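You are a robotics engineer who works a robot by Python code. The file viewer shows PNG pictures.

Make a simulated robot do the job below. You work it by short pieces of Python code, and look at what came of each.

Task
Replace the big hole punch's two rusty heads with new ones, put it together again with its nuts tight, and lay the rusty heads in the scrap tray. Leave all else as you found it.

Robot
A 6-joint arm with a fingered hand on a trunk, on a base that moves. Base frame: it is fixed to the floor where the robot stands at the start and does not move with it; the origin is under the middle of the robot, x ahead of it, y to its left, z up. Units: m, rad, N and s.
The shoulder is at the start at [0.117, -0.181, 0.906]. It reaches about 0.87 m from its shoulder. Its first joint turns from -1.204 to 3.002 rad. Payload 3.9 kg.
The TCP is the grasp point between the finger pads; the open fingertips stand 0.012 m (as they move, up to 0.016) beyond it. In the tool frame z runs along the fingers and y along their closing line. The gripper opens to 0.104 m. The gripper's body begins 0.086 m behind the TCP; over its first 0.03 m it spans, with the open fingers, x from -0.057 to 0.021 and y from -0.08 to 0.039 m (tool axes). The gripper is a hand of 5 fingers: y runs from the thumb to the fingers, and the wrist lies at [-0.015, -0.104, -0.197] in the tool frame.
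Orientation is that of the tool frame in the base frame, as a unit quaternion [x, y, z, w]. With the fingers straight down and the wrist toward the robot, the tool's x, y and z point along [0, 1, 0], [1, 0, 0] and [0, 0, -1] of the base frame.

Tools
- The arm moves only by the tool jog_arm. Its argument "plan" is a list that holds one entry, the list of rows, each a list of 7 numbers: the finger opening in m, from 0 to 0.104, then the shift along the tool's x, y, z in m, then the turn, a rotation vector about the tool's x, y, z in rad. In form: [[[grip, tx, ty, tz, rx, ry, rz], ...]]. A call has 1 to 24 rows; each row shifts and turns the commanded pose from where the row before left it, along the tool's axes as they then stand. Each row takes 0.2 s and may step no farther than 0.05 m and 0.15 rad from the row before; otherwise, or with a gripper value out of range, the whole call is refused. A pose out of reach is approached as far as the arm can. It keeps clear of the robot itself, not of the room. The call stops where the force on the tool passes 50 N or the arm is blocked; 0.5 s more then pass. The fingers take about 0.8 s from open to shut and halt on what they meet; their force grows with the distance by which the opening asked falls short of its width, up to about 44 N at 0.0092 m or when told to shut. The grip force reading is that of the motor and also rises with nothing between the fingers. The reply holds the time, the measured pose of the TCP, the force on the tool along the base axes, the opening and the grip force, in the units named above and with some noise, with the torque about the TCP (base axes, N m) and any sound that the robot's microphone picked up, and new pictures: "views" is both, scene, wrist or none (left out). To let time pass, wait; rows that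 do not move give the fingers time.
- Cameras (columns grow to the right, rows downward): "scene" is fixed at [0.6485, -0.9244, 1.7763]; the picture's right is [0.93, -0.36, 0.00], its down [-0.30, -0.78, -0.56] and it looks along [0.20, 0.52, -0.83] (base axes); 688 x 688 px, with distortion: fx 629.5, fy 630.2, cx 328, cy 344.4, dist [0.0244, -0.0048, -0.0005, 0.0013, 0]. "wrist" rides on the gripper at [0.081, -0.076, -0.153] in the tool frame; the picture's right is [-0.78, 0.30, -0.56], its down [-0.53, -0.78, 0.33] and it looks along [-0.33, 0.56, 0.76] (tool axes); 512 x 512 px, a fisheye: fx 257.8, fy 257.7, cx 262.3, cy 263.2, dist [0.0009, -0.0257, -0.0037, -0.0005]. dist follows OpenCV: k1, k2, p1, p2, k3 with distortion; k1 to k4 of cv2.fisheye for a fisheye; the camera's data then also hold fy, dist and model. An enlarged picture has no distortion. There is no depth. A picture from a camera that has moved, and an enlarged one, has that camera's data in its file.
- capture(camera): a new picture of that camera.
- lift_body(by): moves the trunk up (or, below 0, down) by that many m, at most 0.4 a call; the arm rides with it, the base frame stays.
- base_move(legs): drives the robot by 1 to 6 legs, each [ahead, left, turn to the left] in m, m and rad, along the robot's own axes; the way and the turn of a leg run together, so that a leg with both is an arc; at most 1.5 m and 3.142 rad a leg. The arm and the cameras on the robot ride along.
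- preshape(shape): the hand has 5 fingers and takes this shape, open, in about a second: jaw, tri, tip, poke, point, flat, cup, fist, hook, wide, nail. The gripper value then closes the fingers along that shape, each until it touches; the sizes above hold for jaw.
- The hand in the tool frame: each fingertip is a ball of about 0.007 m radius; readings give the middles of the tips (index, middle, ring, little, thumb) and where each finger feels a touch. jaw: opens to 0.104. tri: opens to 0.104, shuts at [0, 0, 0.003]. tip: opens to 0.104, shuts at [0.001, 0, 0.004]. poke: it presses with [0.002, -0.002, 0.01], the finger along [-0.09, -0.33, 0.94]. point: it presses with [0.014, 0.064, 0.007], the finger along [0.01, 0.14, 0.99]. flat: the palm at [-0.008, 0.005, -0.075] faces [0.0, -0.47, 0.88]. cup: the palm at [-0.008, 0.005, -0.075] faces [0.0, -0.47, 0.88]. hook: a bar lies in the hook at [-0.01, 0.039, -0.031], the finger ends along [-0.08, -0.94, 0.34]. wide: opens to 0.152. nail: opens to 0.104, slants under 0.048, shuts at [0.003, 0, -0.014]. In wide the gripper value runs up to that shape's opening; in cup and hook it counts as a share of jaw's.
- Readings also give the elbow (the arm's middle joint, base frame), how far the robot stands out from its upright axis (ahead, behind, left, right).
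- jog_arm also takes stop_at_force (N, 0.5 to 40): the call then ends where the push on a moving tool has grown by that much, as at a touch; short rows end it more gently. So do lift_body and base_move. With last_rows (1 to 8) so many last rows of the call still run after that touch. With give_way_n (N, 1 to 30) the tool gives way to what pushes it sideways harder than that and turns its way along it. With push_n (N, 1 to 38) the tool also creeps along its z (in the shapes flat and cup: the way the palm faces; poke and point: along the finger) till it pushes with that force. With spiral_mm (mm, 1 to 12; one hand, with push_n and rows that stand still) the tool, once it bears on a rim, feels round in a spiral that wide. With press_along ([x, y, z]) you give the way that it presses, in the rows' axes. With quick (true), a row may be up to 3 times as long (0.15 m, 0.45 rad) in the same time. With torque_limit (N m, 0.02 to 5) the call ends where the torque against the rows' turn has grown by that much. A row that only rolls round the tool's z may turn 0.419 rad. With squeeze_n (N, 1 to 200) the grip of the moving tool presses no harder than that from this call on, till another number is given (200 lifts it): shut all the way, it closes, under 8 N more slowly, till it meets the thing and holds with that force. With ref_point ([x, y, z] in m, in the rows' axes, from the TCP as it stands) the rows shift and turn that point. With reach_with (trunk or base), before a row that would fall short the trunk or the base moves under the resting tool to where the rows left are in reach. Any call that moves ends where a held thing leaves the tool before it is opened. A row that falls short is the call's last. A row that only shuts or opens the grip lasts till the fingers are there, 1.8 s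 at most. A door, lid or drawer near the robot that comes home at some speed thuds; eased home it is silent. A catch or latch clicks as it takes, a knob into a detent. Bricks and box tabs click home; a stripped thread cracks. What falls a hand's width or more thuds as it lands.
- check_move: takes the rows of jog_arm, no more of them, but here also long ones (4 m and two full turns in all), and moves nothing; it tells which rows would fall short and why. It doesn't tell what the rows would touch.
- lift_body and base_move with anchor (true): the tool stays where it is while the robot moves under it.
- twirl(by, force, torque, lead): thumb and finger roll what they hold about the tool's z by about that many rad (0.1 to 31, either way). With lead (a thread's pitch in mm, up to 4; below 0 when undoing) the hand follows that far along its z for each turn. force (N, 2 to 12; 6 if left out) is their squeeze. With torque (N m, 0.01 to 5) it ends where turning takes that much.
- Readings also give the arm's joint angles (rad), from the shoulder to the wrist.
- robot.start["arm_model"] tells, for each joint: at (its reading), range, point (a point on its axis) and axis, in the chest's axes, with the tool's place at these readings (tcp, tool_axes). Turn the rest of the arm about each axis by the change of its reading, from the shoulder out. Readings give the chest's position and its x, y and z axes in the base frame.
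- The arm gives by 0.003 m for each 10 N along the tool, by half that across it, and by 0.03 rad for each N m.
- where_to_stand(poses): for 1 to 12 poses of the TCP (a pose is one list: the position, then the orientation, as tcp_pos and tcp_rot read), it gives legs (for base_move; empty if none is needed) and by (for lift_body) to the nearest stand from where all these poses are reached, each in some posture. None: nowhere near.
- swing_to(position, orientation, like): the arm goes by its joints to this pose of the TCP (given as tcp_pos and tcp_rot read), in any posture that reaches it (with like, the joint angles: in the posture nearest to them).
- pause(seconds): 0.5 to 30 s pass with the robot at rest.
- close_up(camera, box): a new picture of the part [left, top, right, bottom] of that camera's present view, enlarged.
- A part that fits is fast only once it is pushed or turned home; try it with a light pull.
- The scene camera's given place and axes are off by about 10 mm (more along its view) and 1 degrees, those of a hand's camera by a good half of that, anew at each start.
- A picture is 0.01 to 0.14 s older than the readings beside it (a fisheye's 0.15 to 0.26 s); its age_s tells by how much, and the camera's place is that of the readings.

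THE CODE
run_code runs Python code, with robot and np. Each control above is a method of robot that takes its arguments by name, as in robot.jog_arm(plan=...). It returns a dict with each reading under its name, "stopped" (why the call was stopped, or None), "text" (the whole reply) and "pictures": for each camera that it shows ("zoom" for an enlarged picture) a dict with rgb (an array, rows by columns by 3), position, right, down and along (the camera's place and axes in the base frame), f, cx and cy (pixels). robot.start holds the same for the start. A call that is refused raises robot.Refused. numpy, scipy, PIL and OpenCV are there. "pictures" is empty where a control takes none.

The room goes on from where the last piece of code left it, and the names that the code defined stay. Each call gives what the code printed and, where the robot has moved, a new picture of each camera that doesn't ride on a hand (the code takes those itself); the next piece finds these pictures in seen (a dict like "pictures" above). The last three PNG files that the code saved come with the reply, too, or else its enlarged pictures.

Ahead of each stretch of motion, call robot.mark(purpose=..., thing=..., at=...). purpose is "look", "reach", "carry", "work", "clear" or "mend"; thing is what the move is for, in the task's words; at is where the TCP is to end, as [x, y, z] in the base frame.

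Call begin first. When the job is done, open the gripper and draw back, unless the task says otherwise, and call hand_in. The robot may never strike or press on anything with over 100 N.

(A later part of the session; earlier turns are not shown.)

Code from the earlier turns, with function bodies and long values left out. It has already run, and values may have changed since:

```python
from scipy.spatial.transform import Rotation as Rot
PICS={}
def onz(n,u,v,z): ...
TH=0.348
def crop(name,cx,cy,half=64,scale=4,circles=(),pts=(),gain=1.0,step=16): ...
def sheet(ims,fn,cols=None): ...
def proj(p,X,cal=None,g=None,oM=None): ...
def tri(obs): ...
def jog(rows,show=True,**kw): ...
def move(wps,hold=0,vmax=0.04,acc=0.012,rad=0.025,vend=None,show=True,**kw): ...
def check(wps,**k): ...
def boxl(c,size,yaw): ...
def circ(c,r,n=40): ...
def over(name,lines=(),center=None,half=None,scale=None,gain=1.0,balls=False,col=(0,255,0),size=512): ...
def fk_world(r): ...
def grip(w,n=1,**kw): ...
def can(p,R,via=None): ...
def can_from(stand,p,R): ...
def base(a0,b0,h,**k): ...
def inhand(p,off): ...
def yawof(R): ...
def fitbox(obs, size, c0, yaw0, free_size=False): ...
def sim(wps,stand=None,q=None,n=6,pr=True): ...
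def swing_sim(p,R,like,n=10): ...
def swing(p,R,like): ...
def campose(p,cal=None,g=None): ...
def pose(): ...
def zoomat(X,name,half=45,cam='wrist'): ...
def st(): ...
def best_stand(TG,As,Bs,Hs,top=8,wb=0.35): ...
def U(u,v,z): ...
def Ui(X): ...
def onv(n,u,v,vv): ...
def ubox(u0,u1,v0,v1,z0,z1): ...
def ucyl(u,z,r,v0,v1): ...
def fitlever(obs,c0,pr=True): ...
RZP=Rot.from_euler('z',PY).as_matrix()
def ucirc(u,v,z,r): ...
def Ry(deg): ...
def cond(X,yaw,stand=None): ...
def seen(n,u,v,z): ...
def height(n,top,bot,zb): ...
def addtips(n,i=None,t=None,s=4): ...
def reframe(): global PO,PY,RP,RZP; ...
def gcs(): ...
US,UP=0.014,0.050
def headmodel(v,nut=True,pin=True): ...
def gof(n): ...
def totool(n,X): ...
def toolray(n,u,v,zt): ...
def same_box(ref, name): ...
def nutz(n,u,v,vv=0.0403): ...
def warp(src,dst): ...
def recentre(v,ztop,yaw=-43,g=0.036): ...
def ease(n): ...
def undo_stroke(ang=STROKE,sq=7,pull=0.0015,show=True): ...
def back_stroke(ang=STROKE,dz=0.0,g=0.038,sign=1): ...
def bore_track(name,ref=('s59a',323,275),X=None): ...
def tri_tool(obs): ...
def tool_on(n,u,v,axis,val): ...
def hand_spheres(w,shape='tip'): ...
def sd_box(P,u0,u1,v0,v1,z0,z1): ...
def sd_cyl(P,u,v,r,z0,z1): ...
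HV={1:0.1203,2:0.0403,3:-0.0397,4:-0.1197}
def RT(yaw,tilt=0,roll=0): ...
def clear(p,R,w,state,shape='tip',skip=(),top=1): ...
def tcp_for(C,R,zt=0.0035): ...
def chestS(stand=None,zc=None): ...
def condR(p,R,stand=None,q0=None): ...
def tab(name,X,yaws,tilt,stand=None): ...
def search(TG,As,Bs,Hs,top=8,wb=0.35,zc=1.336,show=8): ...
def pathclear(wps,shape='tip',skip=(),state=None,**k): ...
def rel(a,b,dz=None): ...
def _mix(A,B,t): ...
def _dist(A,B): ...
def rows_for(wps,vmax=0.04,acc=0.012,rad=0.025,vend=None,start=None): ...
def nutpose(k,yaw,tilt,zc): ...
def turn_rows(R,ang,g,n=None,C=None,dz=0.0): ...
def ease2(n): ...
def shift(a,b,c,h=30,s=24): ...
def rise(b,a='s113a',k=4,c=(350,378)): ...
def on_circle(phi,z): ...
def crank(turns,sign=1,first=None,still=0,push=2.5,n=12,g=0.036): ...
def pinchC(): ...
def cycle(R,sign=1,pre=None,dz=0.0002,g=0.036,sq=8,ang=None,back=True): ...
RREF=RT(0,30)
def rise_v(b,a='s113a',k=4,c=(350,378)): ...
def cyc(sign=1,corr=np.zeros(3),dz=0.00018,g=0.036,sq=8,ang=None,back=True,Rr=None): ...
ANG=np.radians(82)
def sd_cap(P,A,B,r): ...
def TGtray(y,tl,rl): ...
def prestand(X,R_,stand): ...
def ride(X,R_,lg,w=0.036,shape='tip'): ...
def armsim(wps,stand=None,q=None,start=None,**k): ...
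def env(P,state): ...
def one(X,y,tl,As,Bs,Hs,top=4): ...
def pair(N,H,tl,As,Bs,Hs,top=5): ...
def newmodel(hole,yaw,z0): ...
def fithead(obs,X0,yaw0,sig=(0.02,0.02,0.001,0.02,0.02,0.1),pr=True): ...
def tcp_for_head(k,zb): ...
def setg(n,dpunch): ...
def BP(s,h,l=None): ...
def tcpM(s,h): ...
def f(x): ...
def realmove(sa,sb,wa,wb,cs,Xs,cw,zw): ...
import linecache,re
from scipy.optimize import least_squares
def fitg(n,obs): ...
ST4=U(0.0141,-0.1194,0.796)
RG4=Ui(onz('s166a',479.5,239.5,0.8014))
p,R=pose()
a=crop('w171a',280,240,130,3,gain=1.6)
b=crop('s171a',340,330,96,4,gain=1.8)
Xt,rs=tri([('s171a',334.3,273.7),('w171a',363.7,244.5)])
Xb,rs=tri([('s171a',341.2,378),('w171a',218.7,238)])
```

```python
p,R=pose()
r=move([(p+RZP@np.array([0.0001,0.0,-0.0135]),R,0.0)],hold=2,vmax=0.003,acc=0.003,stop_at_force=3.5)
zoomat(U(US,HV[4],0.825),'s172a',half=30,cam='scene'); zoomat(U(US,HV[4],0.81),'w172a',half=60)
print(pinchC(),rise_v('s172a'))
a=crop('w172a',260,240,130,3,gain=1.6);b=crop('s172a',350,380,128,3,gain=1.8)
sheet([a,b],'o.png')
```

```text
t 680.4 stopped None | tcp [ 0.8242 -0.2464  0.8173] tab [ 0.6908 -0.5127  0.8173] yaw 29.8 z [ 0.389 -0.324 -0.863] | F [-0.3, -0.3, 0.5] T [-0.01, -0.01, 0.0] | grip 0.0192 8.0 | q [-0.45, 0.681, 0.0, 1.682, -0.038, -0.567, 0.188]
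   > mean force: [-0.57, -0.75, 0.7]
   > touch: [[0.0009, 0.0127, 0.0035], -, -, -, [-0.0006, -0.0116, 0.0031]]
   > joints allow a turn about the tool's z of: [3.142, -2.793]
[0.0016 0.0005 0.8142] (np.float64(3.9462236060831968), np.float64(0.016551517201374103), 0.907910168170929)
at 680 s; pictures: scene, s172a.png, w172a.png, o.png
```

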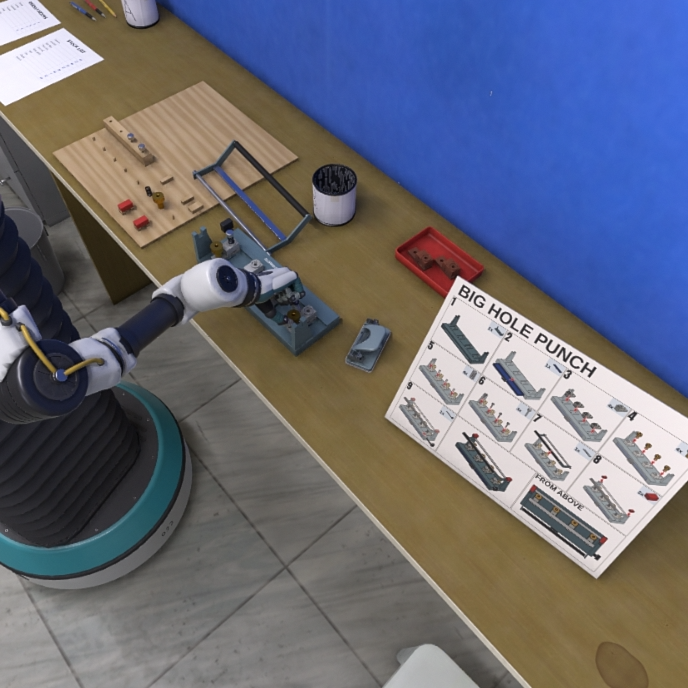

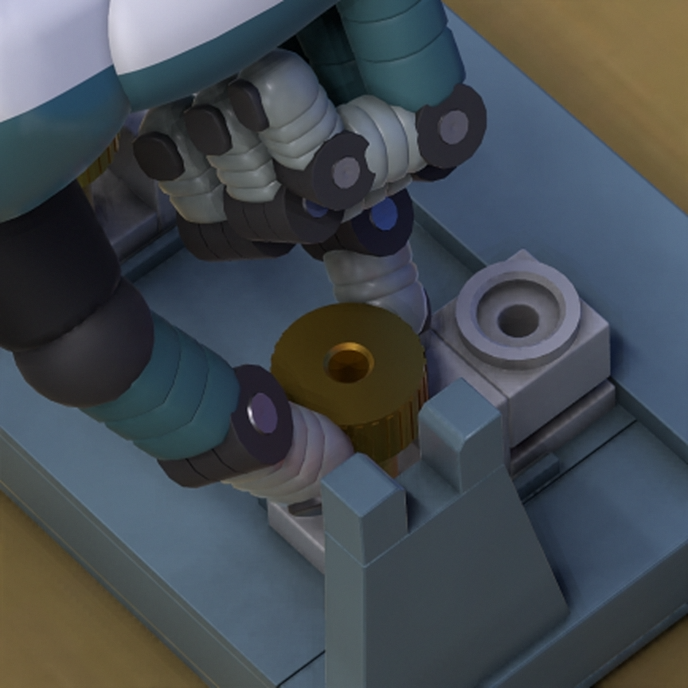

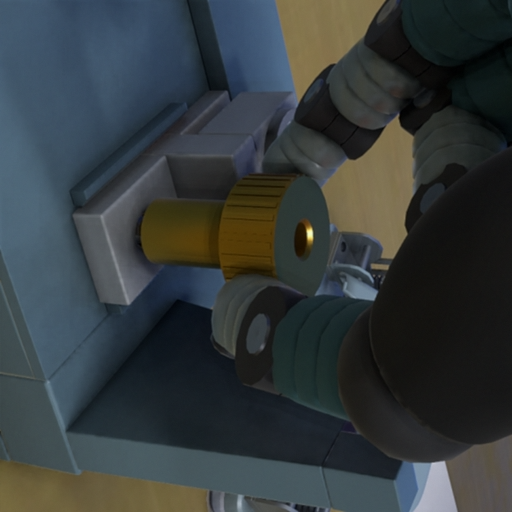

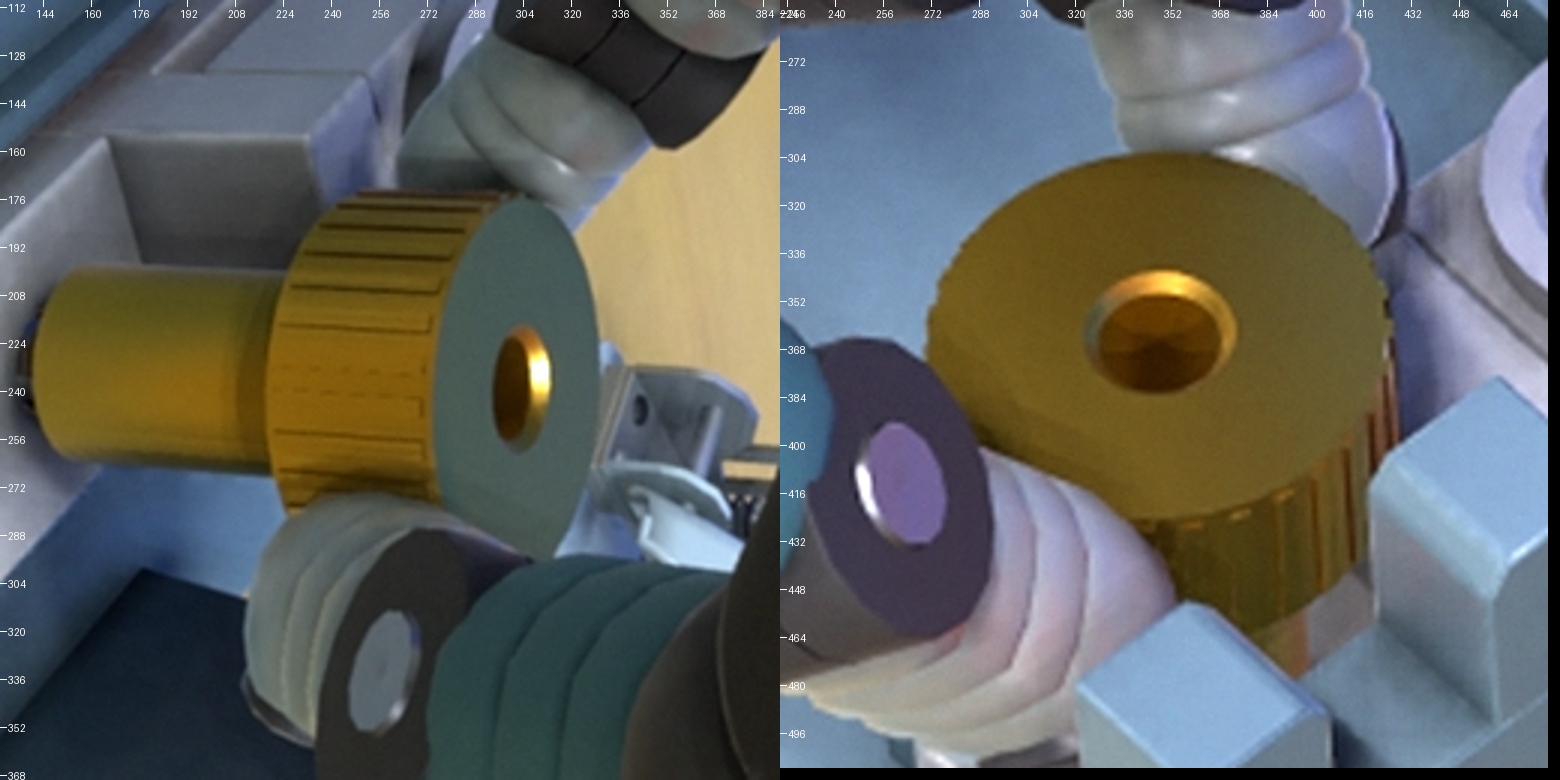

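```python
robot.mark(purpose='work',thing='nut of the fourth head',at=[float(x) for x in nutpose(4,-47,30,0.8101)[0]])
rows=turn_rows(RREF,-np.radians(77),0.0,n=11,dz=-0.0006)
r=jog(rows+[[0.0,0,0,0,0,0,0]]*2,squeeze_n=8,torque_limit=0.25)
zoomat(U(US,HV[4],0.825),'s173a',half=30,cam='scene'); zoomat(U(US,HV[4],0.81),'w173a',half=60)
print(pinchC(),rise_v('s173a'))
```

```text
t 683.2 stopped None | tcp [ 0.8258 -0.2445  0.8171] tab [ 0.6929 -0.5115  0.8171] yaw -47.1 z [-0.223 -0.444 -0.868] | F [1.4, -2.5, 0.6] T [0.0, -0.02, 0.06] | grip 0.0189 7.6 | q [0.127, 0.333, 0.0, 1.272, -0.476, -1.518, 0.983]
   > mean force: [1.44, -2.78, 0.83]
   > touch: [[0.0016, 0.0128, 0.0035], -, -, -, [-0.0012, -0.0112, 0.0034]]
   > joints allow a turn about the tool's z of: [1.047, -2.269]
[ 0.0014 -0.0001  0.814 ] (np.float64(3.838948522834126), np.float64(0.244157563095149), 0.9793155789375305)
at 683 s; pictures: scene, s173a.png, w173a.png
```

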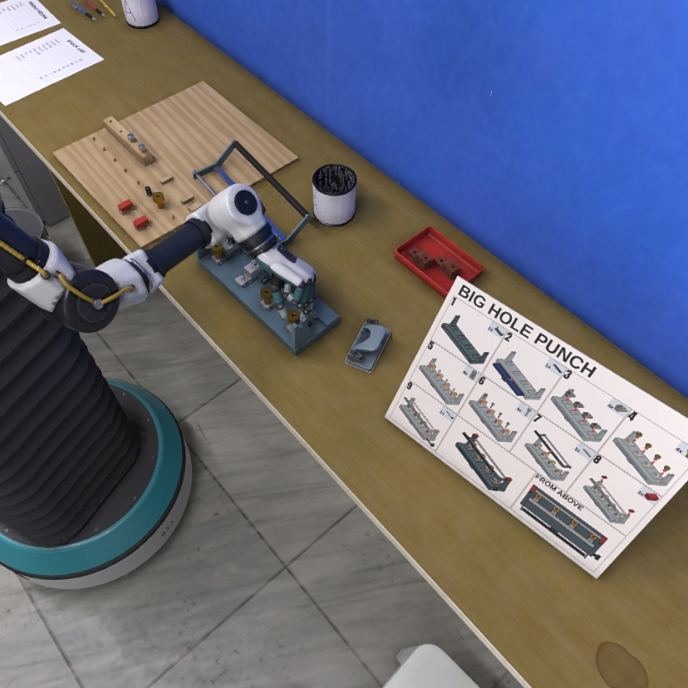

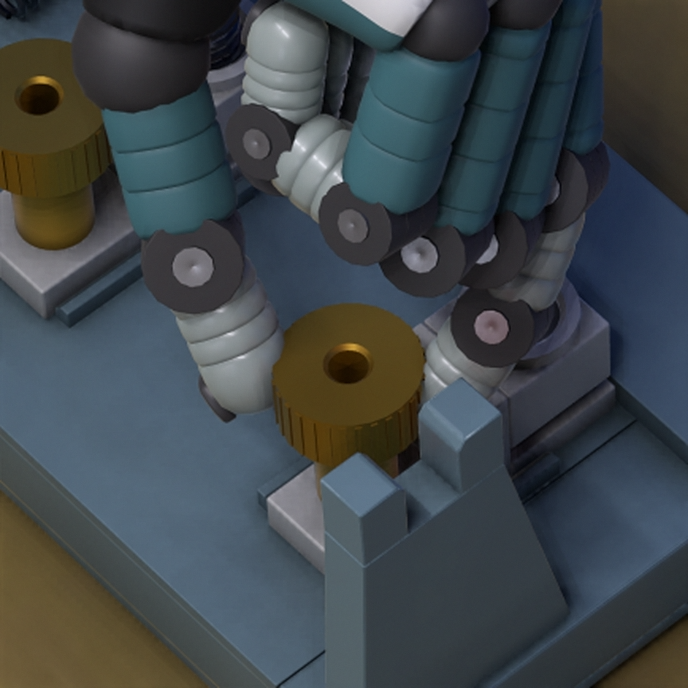

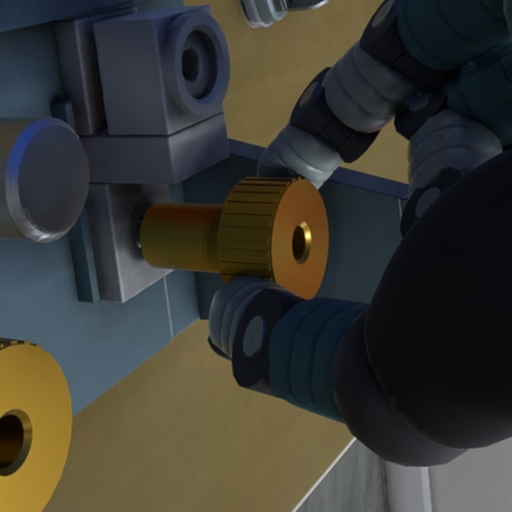

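```python
def tstroke(rise,tgt=(0.0008,-0.0003),sq=8,tl=0.25,g=0.036,k=4,show=False,ang=None):
    """from the end of a tightening stroke: open, turn back, pinch, turn clockwise"""
    ang=ANG if ang is None else ang
    p,R=pose();c=pinchC();corr=RZP@np.array([tgt[0]-c[0],tgt[1]-c[1],0.8101+rise/1000-c[2]]);corr=np.clip(corr*0.6,-0.0015,0.0015)
    yaw=np.degrees(np.arctan2(R[1,1],R[0,1])-TH);ab=np.radians(35-yaw)
    b=turn_rows(RREF,ab,g,n=10);Re=Rot.from_euler('z',ab).as_matrix()@R;cc=Re.T@corr
    for kk in (-1,-2): b[kk][1:4]=[b[kk][1+j]+float(cc[j])/2 for j in range(3)]
    r=jog([[g,0,0,0,0,0,0]]+b+[[0.0,0,0,0,0,0,0]],False,squeeze_n=sq)
    if r['stopped']: return r
    r=jog(turn_rows(RREF,-ang,0.0,n=10,dz=-0.0003),show,torque_limit=tl)
    return r
rise=3.84
for i in range(3):
    r=tstroke(rise)
    zoomat(U(US,HV[4],0.825),'tmp',half=30,cam='scene');rv=rise_v('tmp');rise=rv[0]
    print(i,r['stopped'],'rise %.2f side %.2f q %.2f'%rv,pinchC(),np.round(r['force'],1) if 'force' in r else '',r['grip_width'],[ (k,r[k]) for k in r if 'torque' in k])
    if r['stopped']:break
print(r.keys())
```

```text
0 None rise 3.60 side 0.05 q 0.98 [ 0.0019 -0.      0.8115] [ 1.8 -2.9  1. ] 0.0179 [('ft_torque', [0.03, 0.0, 0.05])]
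1 None rise 3.38 side -0.12 q 0.98 [ 0.0016 -0.0009  0.8132] [ 0.9 -3.2 -0.1] 0.0177 [('ft_torque', [0.0, -0.02, 0.03])]
2 None rise 3.12 side -0.14 q 0.98 [0.0025 0.0001 0.8109] [ 2.3 -0.3  0. ] 0.0223 [('ft_torque', [-0.03, -0.01, 0.03])]
dict_keys(['stopped', 'text', 'clock', 'tcp_pos', 'tcp_rot', 'force', 'ft_torque', 'grip_width', 'grip_force', 'shape', 'fingertips', 'touch', 'joint angles', 'elbow', "joints allow a turn about the tool's z of", 'trunk travel left (down, up)', 'robot x, y, heading', 'stands out', 'chest position', 'chest axes', 'pictures'])
at 706 s; pictures: scene, tmp.png
```

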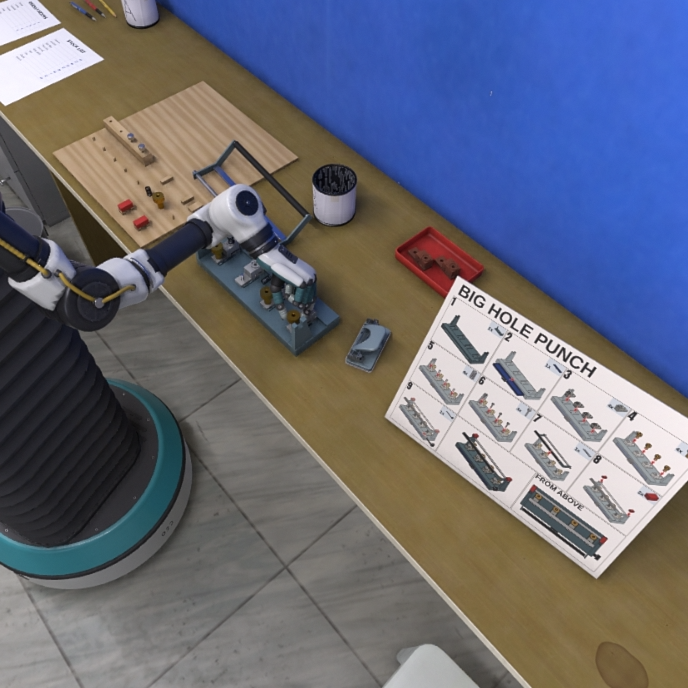

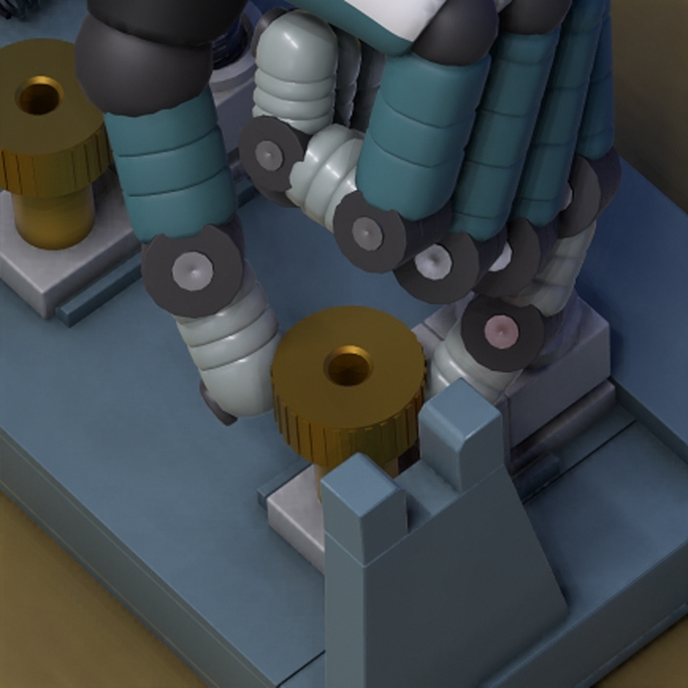

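```python
for i in range(12):
    r=tstroke(rise,tgt=(0.001,-0.0003))
    zoomat(U(US,HV[4],0.825),'tmp',half=30,cam='scene');rv=rise_v('tmp');rise=rv[0]
    print(i,r['stopped'],'rise %.2f side %.2f q %.2f'%rv,pinchC(),np.round(r['force'],1),r['grip_width'],r['ft_torque'])
    if r['stopped'] or rise<0.42 or np.linalg.norm(r['force'])>9:break
```

```text
0 None rise 2.96 side 0.47 q 0.97 [0.0011 0.0002 0.8121] [ 4.5 -2.6  0.1] 0.0183 [0.0, -0.03, 0.03]
1 None rise 2.76 side -0.08 q 0.98 [ 0.0012 -0.0008  0.8127] [-2.6 -2.7  0.6] 0.0208 [0.04, -0.04, 0.04]
2 None rise 2.54 side -0.14 q 0.98 [ 0.0012 -0.0009  0.8113] [-2.1 -3.3 -0.1] 0.0208 [0.0, -0.01, 0.04]
3 None rise 2.31 side -0.35 q 0.97 [ 0.002  -0.0008  0.8117] [-0.3 -4.3 -0.3] 0.0208 [-0.02, -0.01, 0.03]
4 None rise 2.13 side 0.39 q 0.97 [ 0.0013 -0.0017  0.8106] [ 0.2 -3.8  2.1] 0.0181 [-0.08, -0.01, -0.02]
5 None rise 1.88 side 0.28 q 0.98 [ 0.0015 -0.0023  0.8111] [ 1.7 -3.3  1.3] 0.0171 [-0.02, -0.06, 0.05]
6 None rise 1.71 side 0.03 q 0.98 [ 0.004  -0.0001  0.811 ] [ 1.8 -2.8 -0.6] 0.0195 [-0.04, -0.04, 0.05]
7 None rise 1.43 side -0.07 q 0.98 [ 0.0027 -0.0007  0.8108] [ 2.6 -2.8  1.5] 0.0171 [-0.02, -0.01, 0.04]
8 None rise 1.21 side -0.14 q 0.97 [ 0.0017 -0.0004  0.8106] [ 0.9 -2.9 -0.2] 0.0224 [0.01, 0.0, -0.01]
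9 None rise 1.09 side 0.23 q 0.98 [0.0034 0.0007 0.8094] [ 0.6 -2.9  2. ] 0.0172 [-0.02, -0.01, 0.03]
10 None rise 0.83 side 0.18 q 0.98 [ 0.0014 -0.0011  0.8099] [ 0.1 -3.7  0.2] 0.0191 [-0.03, -0.01, 0.03]
11 None rise 0.59 side 0.09 q 0.98 [ 0.0005 -0.0001  0.8095] [-1.6 -4.   1.6] 0.0185 [-0.08, 0.02, 0.05]
at 800 s; pictures: scene, tmp.png
```

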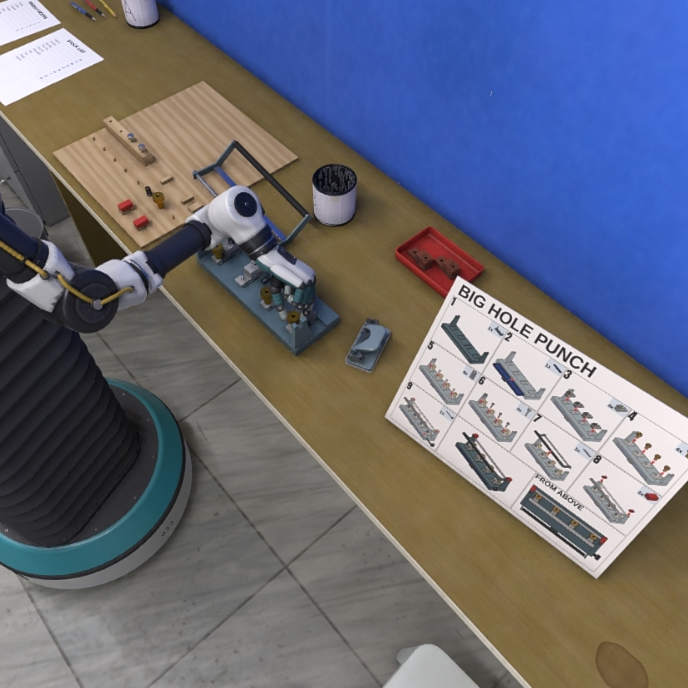

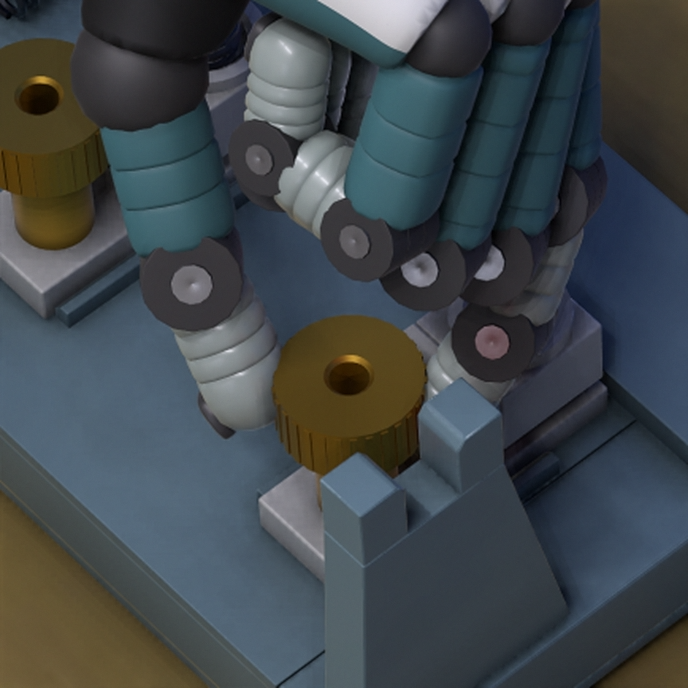

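```python
zoomat(U(US,HV[4],0.825),'s175a',half=30,cam='scene'); zoomat(U(0.03,HV[4],0.79),'w175a',half=60)
a=crop('s173a',430,420,200,2,gain=1.5);b=crop('s175a',430,420,200,2,gain=1.5)
sheet([a.resize((750,750)),b.resize((750,750))],'o.png')
for c in [(280,520),(600,400),(590,340),(335,490)]: print(c,shift('s173a','s175a',c,h=16,s=16))
print(Ui(onz('s173a',268.5,510,0.781)).round(4),Ui(onz('s175a',260,511.5,0.781)).round(4))
```

```text
(280, 520) (array([-8.1141,  0.9503]), 0.9883978962898254)
(600, 400) (array([-8.0573,  1.6658]), 0.9692182540893555)
(590, 340) (array([-5.9392,  0.3447]), 0.9112048745155334)
(335, 490) (array([-0.1751,  0.0193]), 0.9136078357696533)
[ 0.0016 -0.1106  0.781 ] [ 0.0004 -0.1099  0.781 ]
at 800 s; pictures: s175a.png, w175a.png, o.png
```

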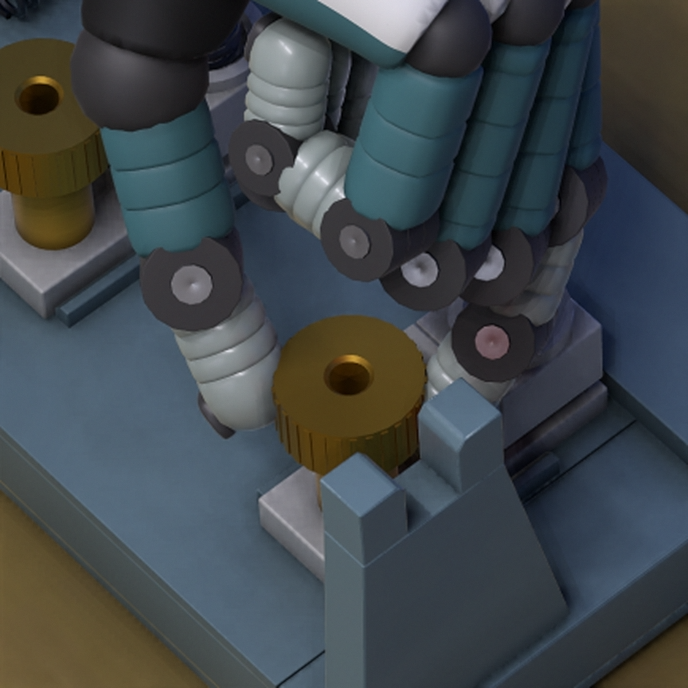

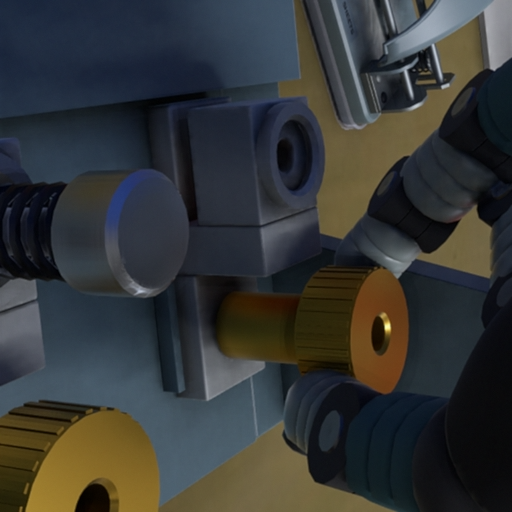

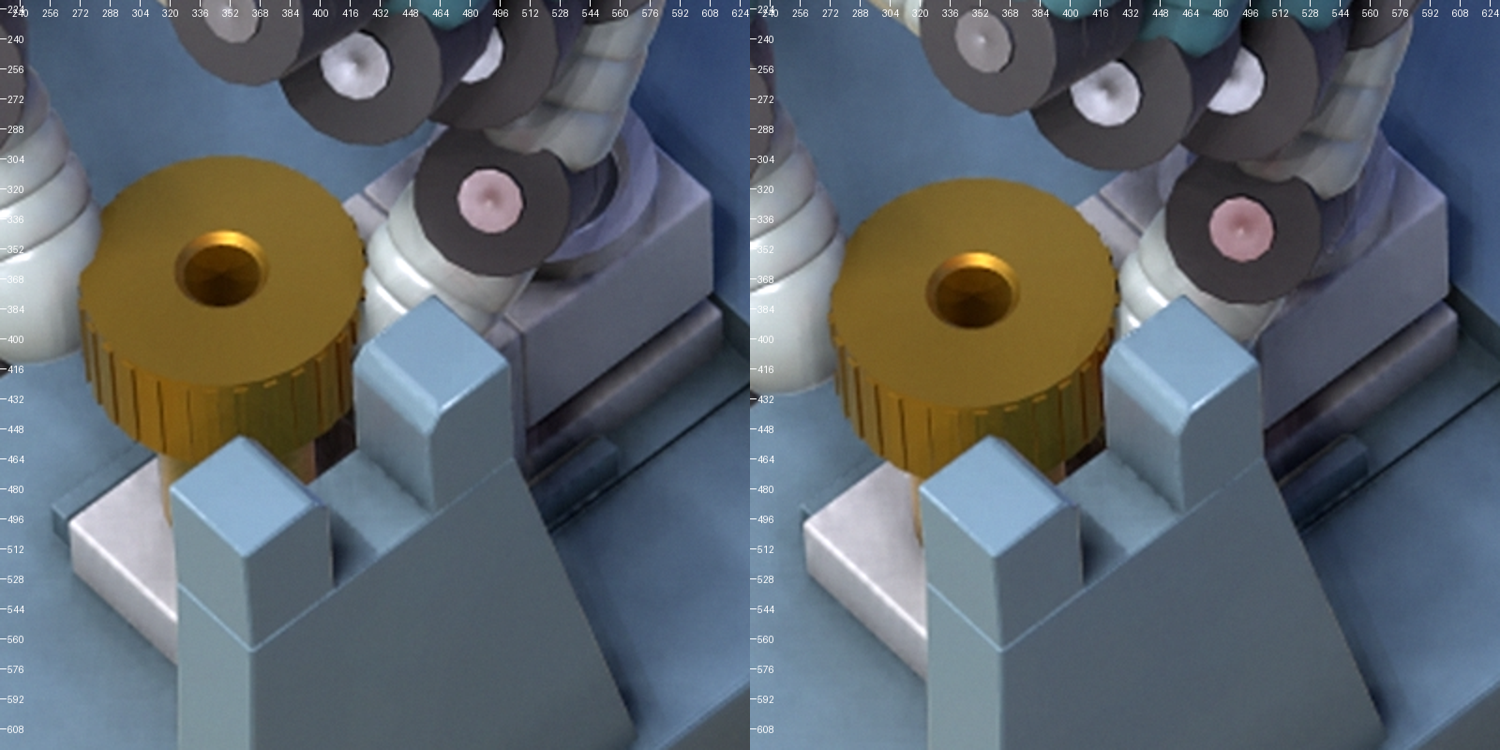

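```python
for i in range(3):
    r=tstroke(max(rise,0.6),tgt=(0.001,-0.0006),sq=8 if rise>0.3 else 14,tl=0.22)
    zoomat(U(US,HV[4],0.825),'tmp',half=30,cam='scene');rv=rise_v('tmp');rise=rv[0]
    print(i,r['stopped'],'rise %.2f side %.2f q %.2f'%rv,pinchC(),np.round(r['force'],1),r['grip_width'],r['grip_force'],r['ft_torque'])
    if r['stopped'] or np.linalg.norm(r['force'])>9:break
st();print(r['text'])
```

```text
0 None rise 0.36 side 0.03 q 0.98 [ 0.0018 -0.0013  0.8096] [-0.5 -4.9  0. ] 0.0214 7.9 [-0.05, -0.04, 0.04]
1 None rise 0.12 side -0.10 q 0.97 [0.0047 0.0002 0.8094] [ 0.9 -0.6  1.2] 0.0198 4.1 [0.01, 0.0, 0.01]
2 None rise -0.06 side 0.43 q 0.98 [ 0.0014 -0.0007  0.8104] [-0.4 -2.   2.2] 0.0169 14.5 [-0.04, -0.04, 0.03]
pose [ 0.693  -0.5122  0.8134] yaw -46.54 z [-0.3624 -0.3446 -0.866 ] d [-1.4  0.1 -0. ] tips [[-0.0001, 0.0142, 0.0043], [-0.0005, -0.017, 0.0027]]
clock: 824.7
tcp_pos: [0.826, -0.2449, 0.8129]
tcp_rot: [0.823, 0.507, -0.219, 0.134]
force: [-0.4, -2.0, 2.2]
ft_torque: [-0.04, -0.04, 0.03]
grip_width: 0.0169
grip_force: 14.5
shape: tip
fingertips: [[-0.0001, 0.0142, 0.0043], [-0.0081, -0.0013, -0.0594], [-0.0245, -0.0048, -0.0661], [-0.0368, -0.0061, -0.0702], [-0.0005, -0.017, 0.0027]]
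touch: [[-0.0001, 0.0111, 0.0034], -, -, -, [-0.0005, -0.0118, 0.003]]
joint angles: [0.127, 0.333, 0.0, 1.258, -0.475, -1.503, 0.979]
elbow: [0.4904, -0.2437, 1.0273]
joints allow a turn about the tool's z of: [1.047, -2.269]
trunk travel left (down, up): [-0.437, 0.021]
robot x, y, heading: [0.2445, -0.0723, 0.693]
stands out: [0.416, 0.324, 0.284, 0.538]
chest position: [0.223, -0.095, 1.3332]
chest axes: [[0.7699, 0.6382, -0.002], [-0.6382, 0.7699, 0.0031], [0.0036, -0.0011, 1.0]]
at 825 s; pictures: scene, tmp.png
```

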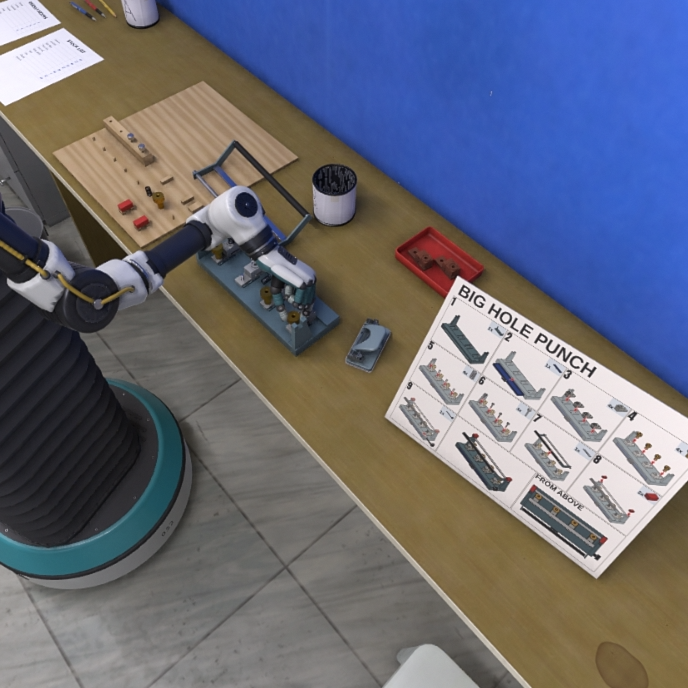

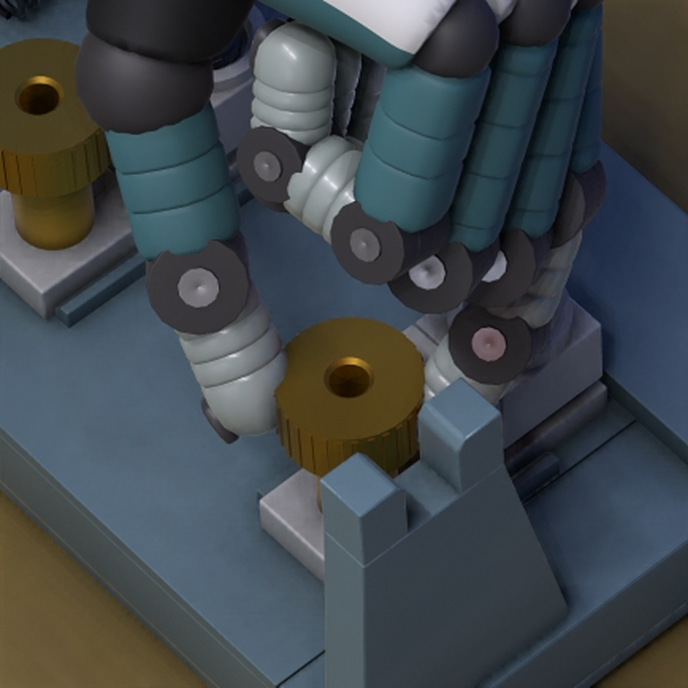

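```python
r=tstroke(0.5,tgt=(0.001,-0.0006),sq=16,tl=0.22,show=True)
zoomat(U(US,HV[4],0.825),'s176a',half=30,cam='scene');rv=rise_v('s176a');rise=rv[0]
zoomat(U(US,HV[4],0.80),'w176a',half=50)
print(r['stopped'],'rise %.2f side %.2f q %.2f'%rv,pinchC(),np.round(r['force'],1),r['grip_width'],r['grip_force'],r['ft_torque'])
```

```text
t 832.6 stopped stopped in row 8: the torque grew by the amount asked; the commanded pose is now the measured one | tcp [ 0.8272 -0.2453  0.8133] tab [ 0.694  -0.5127  0.8133] yaw -21.0 z [-0.004 -0.499 -0.867] | F [0.7, -1.7, 1.8] T [0.05, 0.0, 0.16] | grip 0.0157 16.1 | q [-0.082, 0.386, 0.0, 1.48, -0.435, -1.23, 0.723]
   > touch: [[0.0016, 0.0095, 0.0052], -, -, -, [-0.0002, -0.0128, 0.0017]]
   > joints allow a turn about the tool's z of: [1.745, -2.443]
   > stopped in row 8: the torque grew by the amount asked; the commanded pose is now the measured one
stopped in row 8: the torque grew by the amount asked; the commanded pose is now the measured one rise -0.19 side 0.17 q 0.98 [ 0.0029 -0.0016  0.8106] [ 0.7 -1.7  1.8] 0.0157 16.1 [0.05, 0.0, 0.16]
at 833 s; pictures: scene, s176a.png, w176a.png
```

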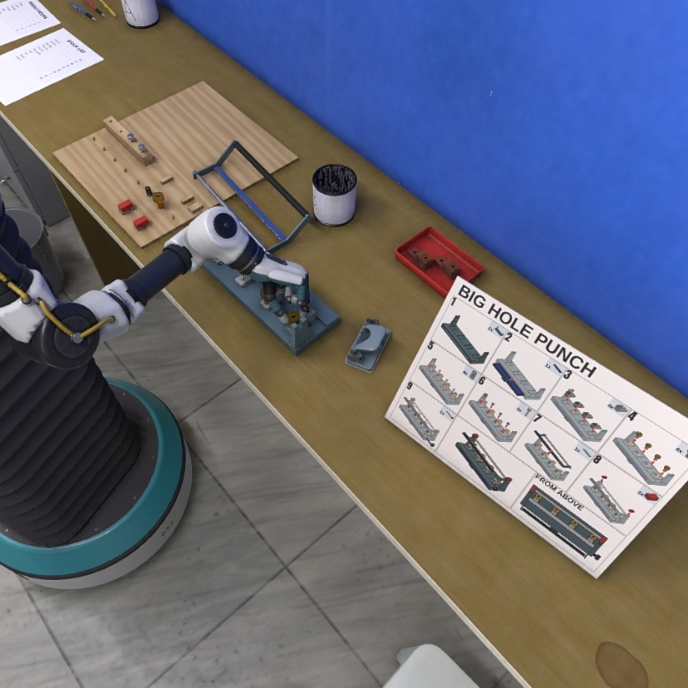

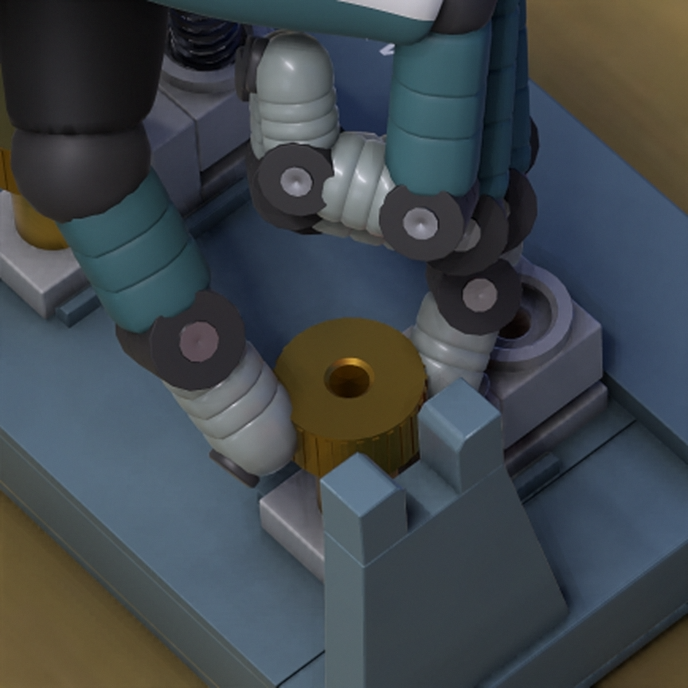

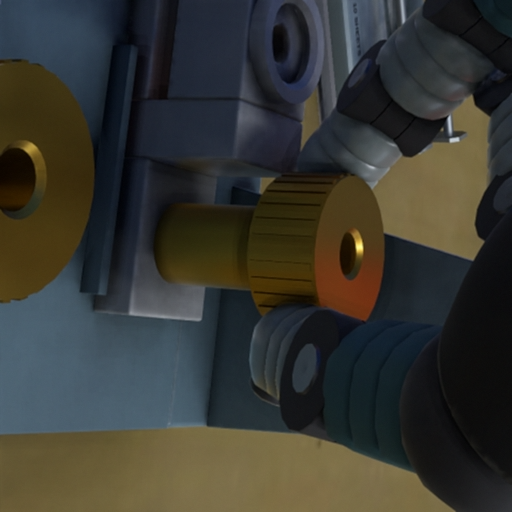

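```python
X=U(US,HV[4],0.8158)
for n,p_ in PICS.items():
    try:
        if p_.get('cam')=='scene' and p_['f']>3500:
            u,v=proj(n,X)[0]
            if 70<u<618 and 70<v<618:
                rv=rise_v(n)
                if rv[2]>0.85: print(n,int(p_['f']),np.round(rv,2))
    except Exception as e: pass
```

```text
s32b 4814 [-0.16 -0.42  0.97]
s36h4 8322 [-0.09 -0.21  0.98]
tmp 7217 [-0.06  0.43  0.98]
s100c 6190 [ 0.03 -0.29  0.98]
s102a 7217 [ 0.02 -0.17  0.99]
s103a 6363 [-0.01 -0.17  0.98]
s109a 7217 [ 0.02 -0.14  0.99]
s113a 7217 [-0. -0.  1.]
s114a 7217 [ 0.   -0.01  0.99]
s115a 7217 [0.04 0.11 0.93]
s116a 7217 [0.   0.1  0.86]
s118a 7217 [ 0.09 -0.26  0.99]
s119a 7217 [0.27 0.58 0.92]
s120a 7217 [ 0.26 -0.02  0.98]
s172a 7217 [3.95 0.02 0.91]
s173a 7217 [3.84 0.24 0.98]
s175a 7217 [0.59 0.08 0.98]
s176a 7217 [-0.19  0.17  0.98]
at 833 s; pictures: none, as the robot has not moved
```

```python
rows=[[0.0,0,0,0,0,0,0]]+turn_rows(RREF,-np.radians(22),0.0,n=10,dz=0.0)
r=jog(rows,squeeze_n=21,torque_limit=0.17)
zoomat(U(US,HV[4],0.825),'s177a',half=30,cam='scene');rv=rise_v('s177a')
zoomat(U(US,HV[4],0.80),'w177a',half=50)
print(r['stopped'],'rise %.2f side %.2f q %.2f'%rv,pinchC(),np.round(r['force'],1),r['grip_width'],r['grip_force'],r['ft_torque'])
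print(shift('s176a','s177a',(335,490),h=16,s=16))
sheet([crop('w176a',300,250,100,3,gain=1.8),crop('w177a',300,250,100,3,gain=1.8)],'o.png')
```

```text
t 836.0 stopped stopped in row 7: the torque grew by the amount asked; the commanded pose is now the measured one | tcp [ 0.8274 -0.2453  0.8131] tab [ 0.6942 -0.5128  0.8131] yaw -32.2 z [-0.101 -0.485 -0.868] | F [1.1, -0.9, 0.8] T [0.0, -0.03, 0.33] | grip 0.0151 20.9 | q [0.007, 0.358, 0.0, 1.395, -0.461, -1.353, 0.831]
   > touch: [[0.0009, 0.0099, 0.0041], -, -, -, [0.0002, -0.0141, 0.0014]]
   > joints allow a turn about the tool's z of: [1.396, -2.443]
   > stopped in row 7: the torque grew by the amount asked; the commanded pose is now the measured one
stopped in row 7: the torque grew by the amount asked; the commanded pose is now the measured one rise -0.20 side 0.21 q 0.98 [ 0.0033 -0.0014  0.81  ] [ 1.1 -0.9  0.8] 0.0151 20.9 [0.0, -0.03, 0.33]
(array([-0.1304, -0.0029]), 0.9756689667701721)
at 836 s; pictures: scene, s177a.png, w177a.png, o.png
```

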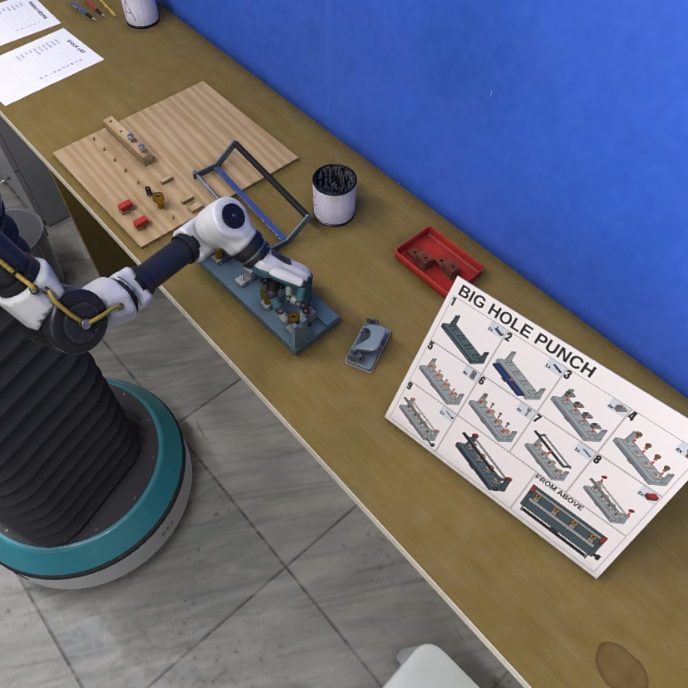

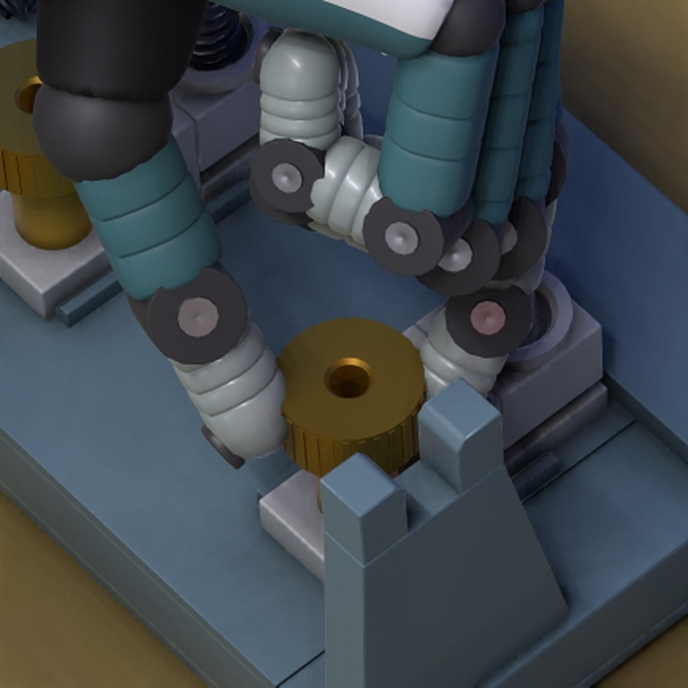

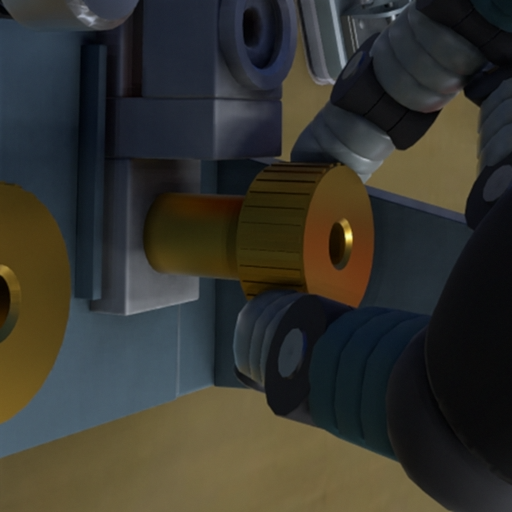

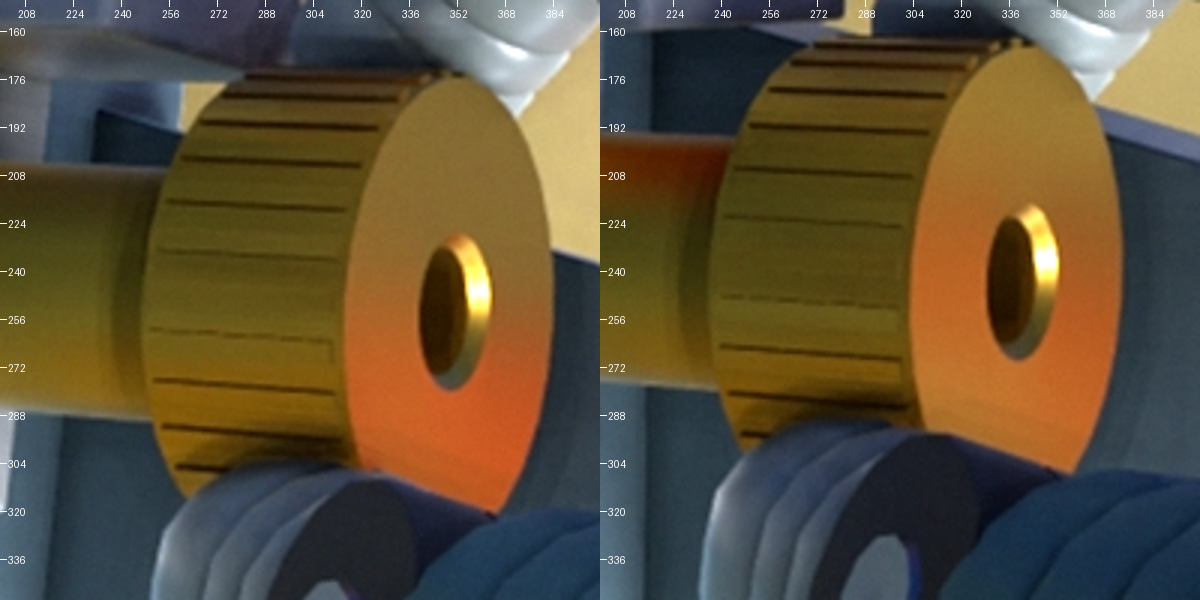

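```python
print([n for n in PICS if re.match(r'[ws]1(3[4-9]|4[0-3])',n)])
zoomat(U(0.045,0.008,0.785),'s178a',half=30,cam='scene')
```

```text
['w134a', 's134a', 'w135a', 'w136a', 'w137a', 's137a', 'w138a', 'w139a', 'w140a', 's140a', 'w141a', 's141a', 'w141b', 's141b', 'w142a', 's142a', 'w143a', 's143a']
at 836 s; pictures: s178a.png
```

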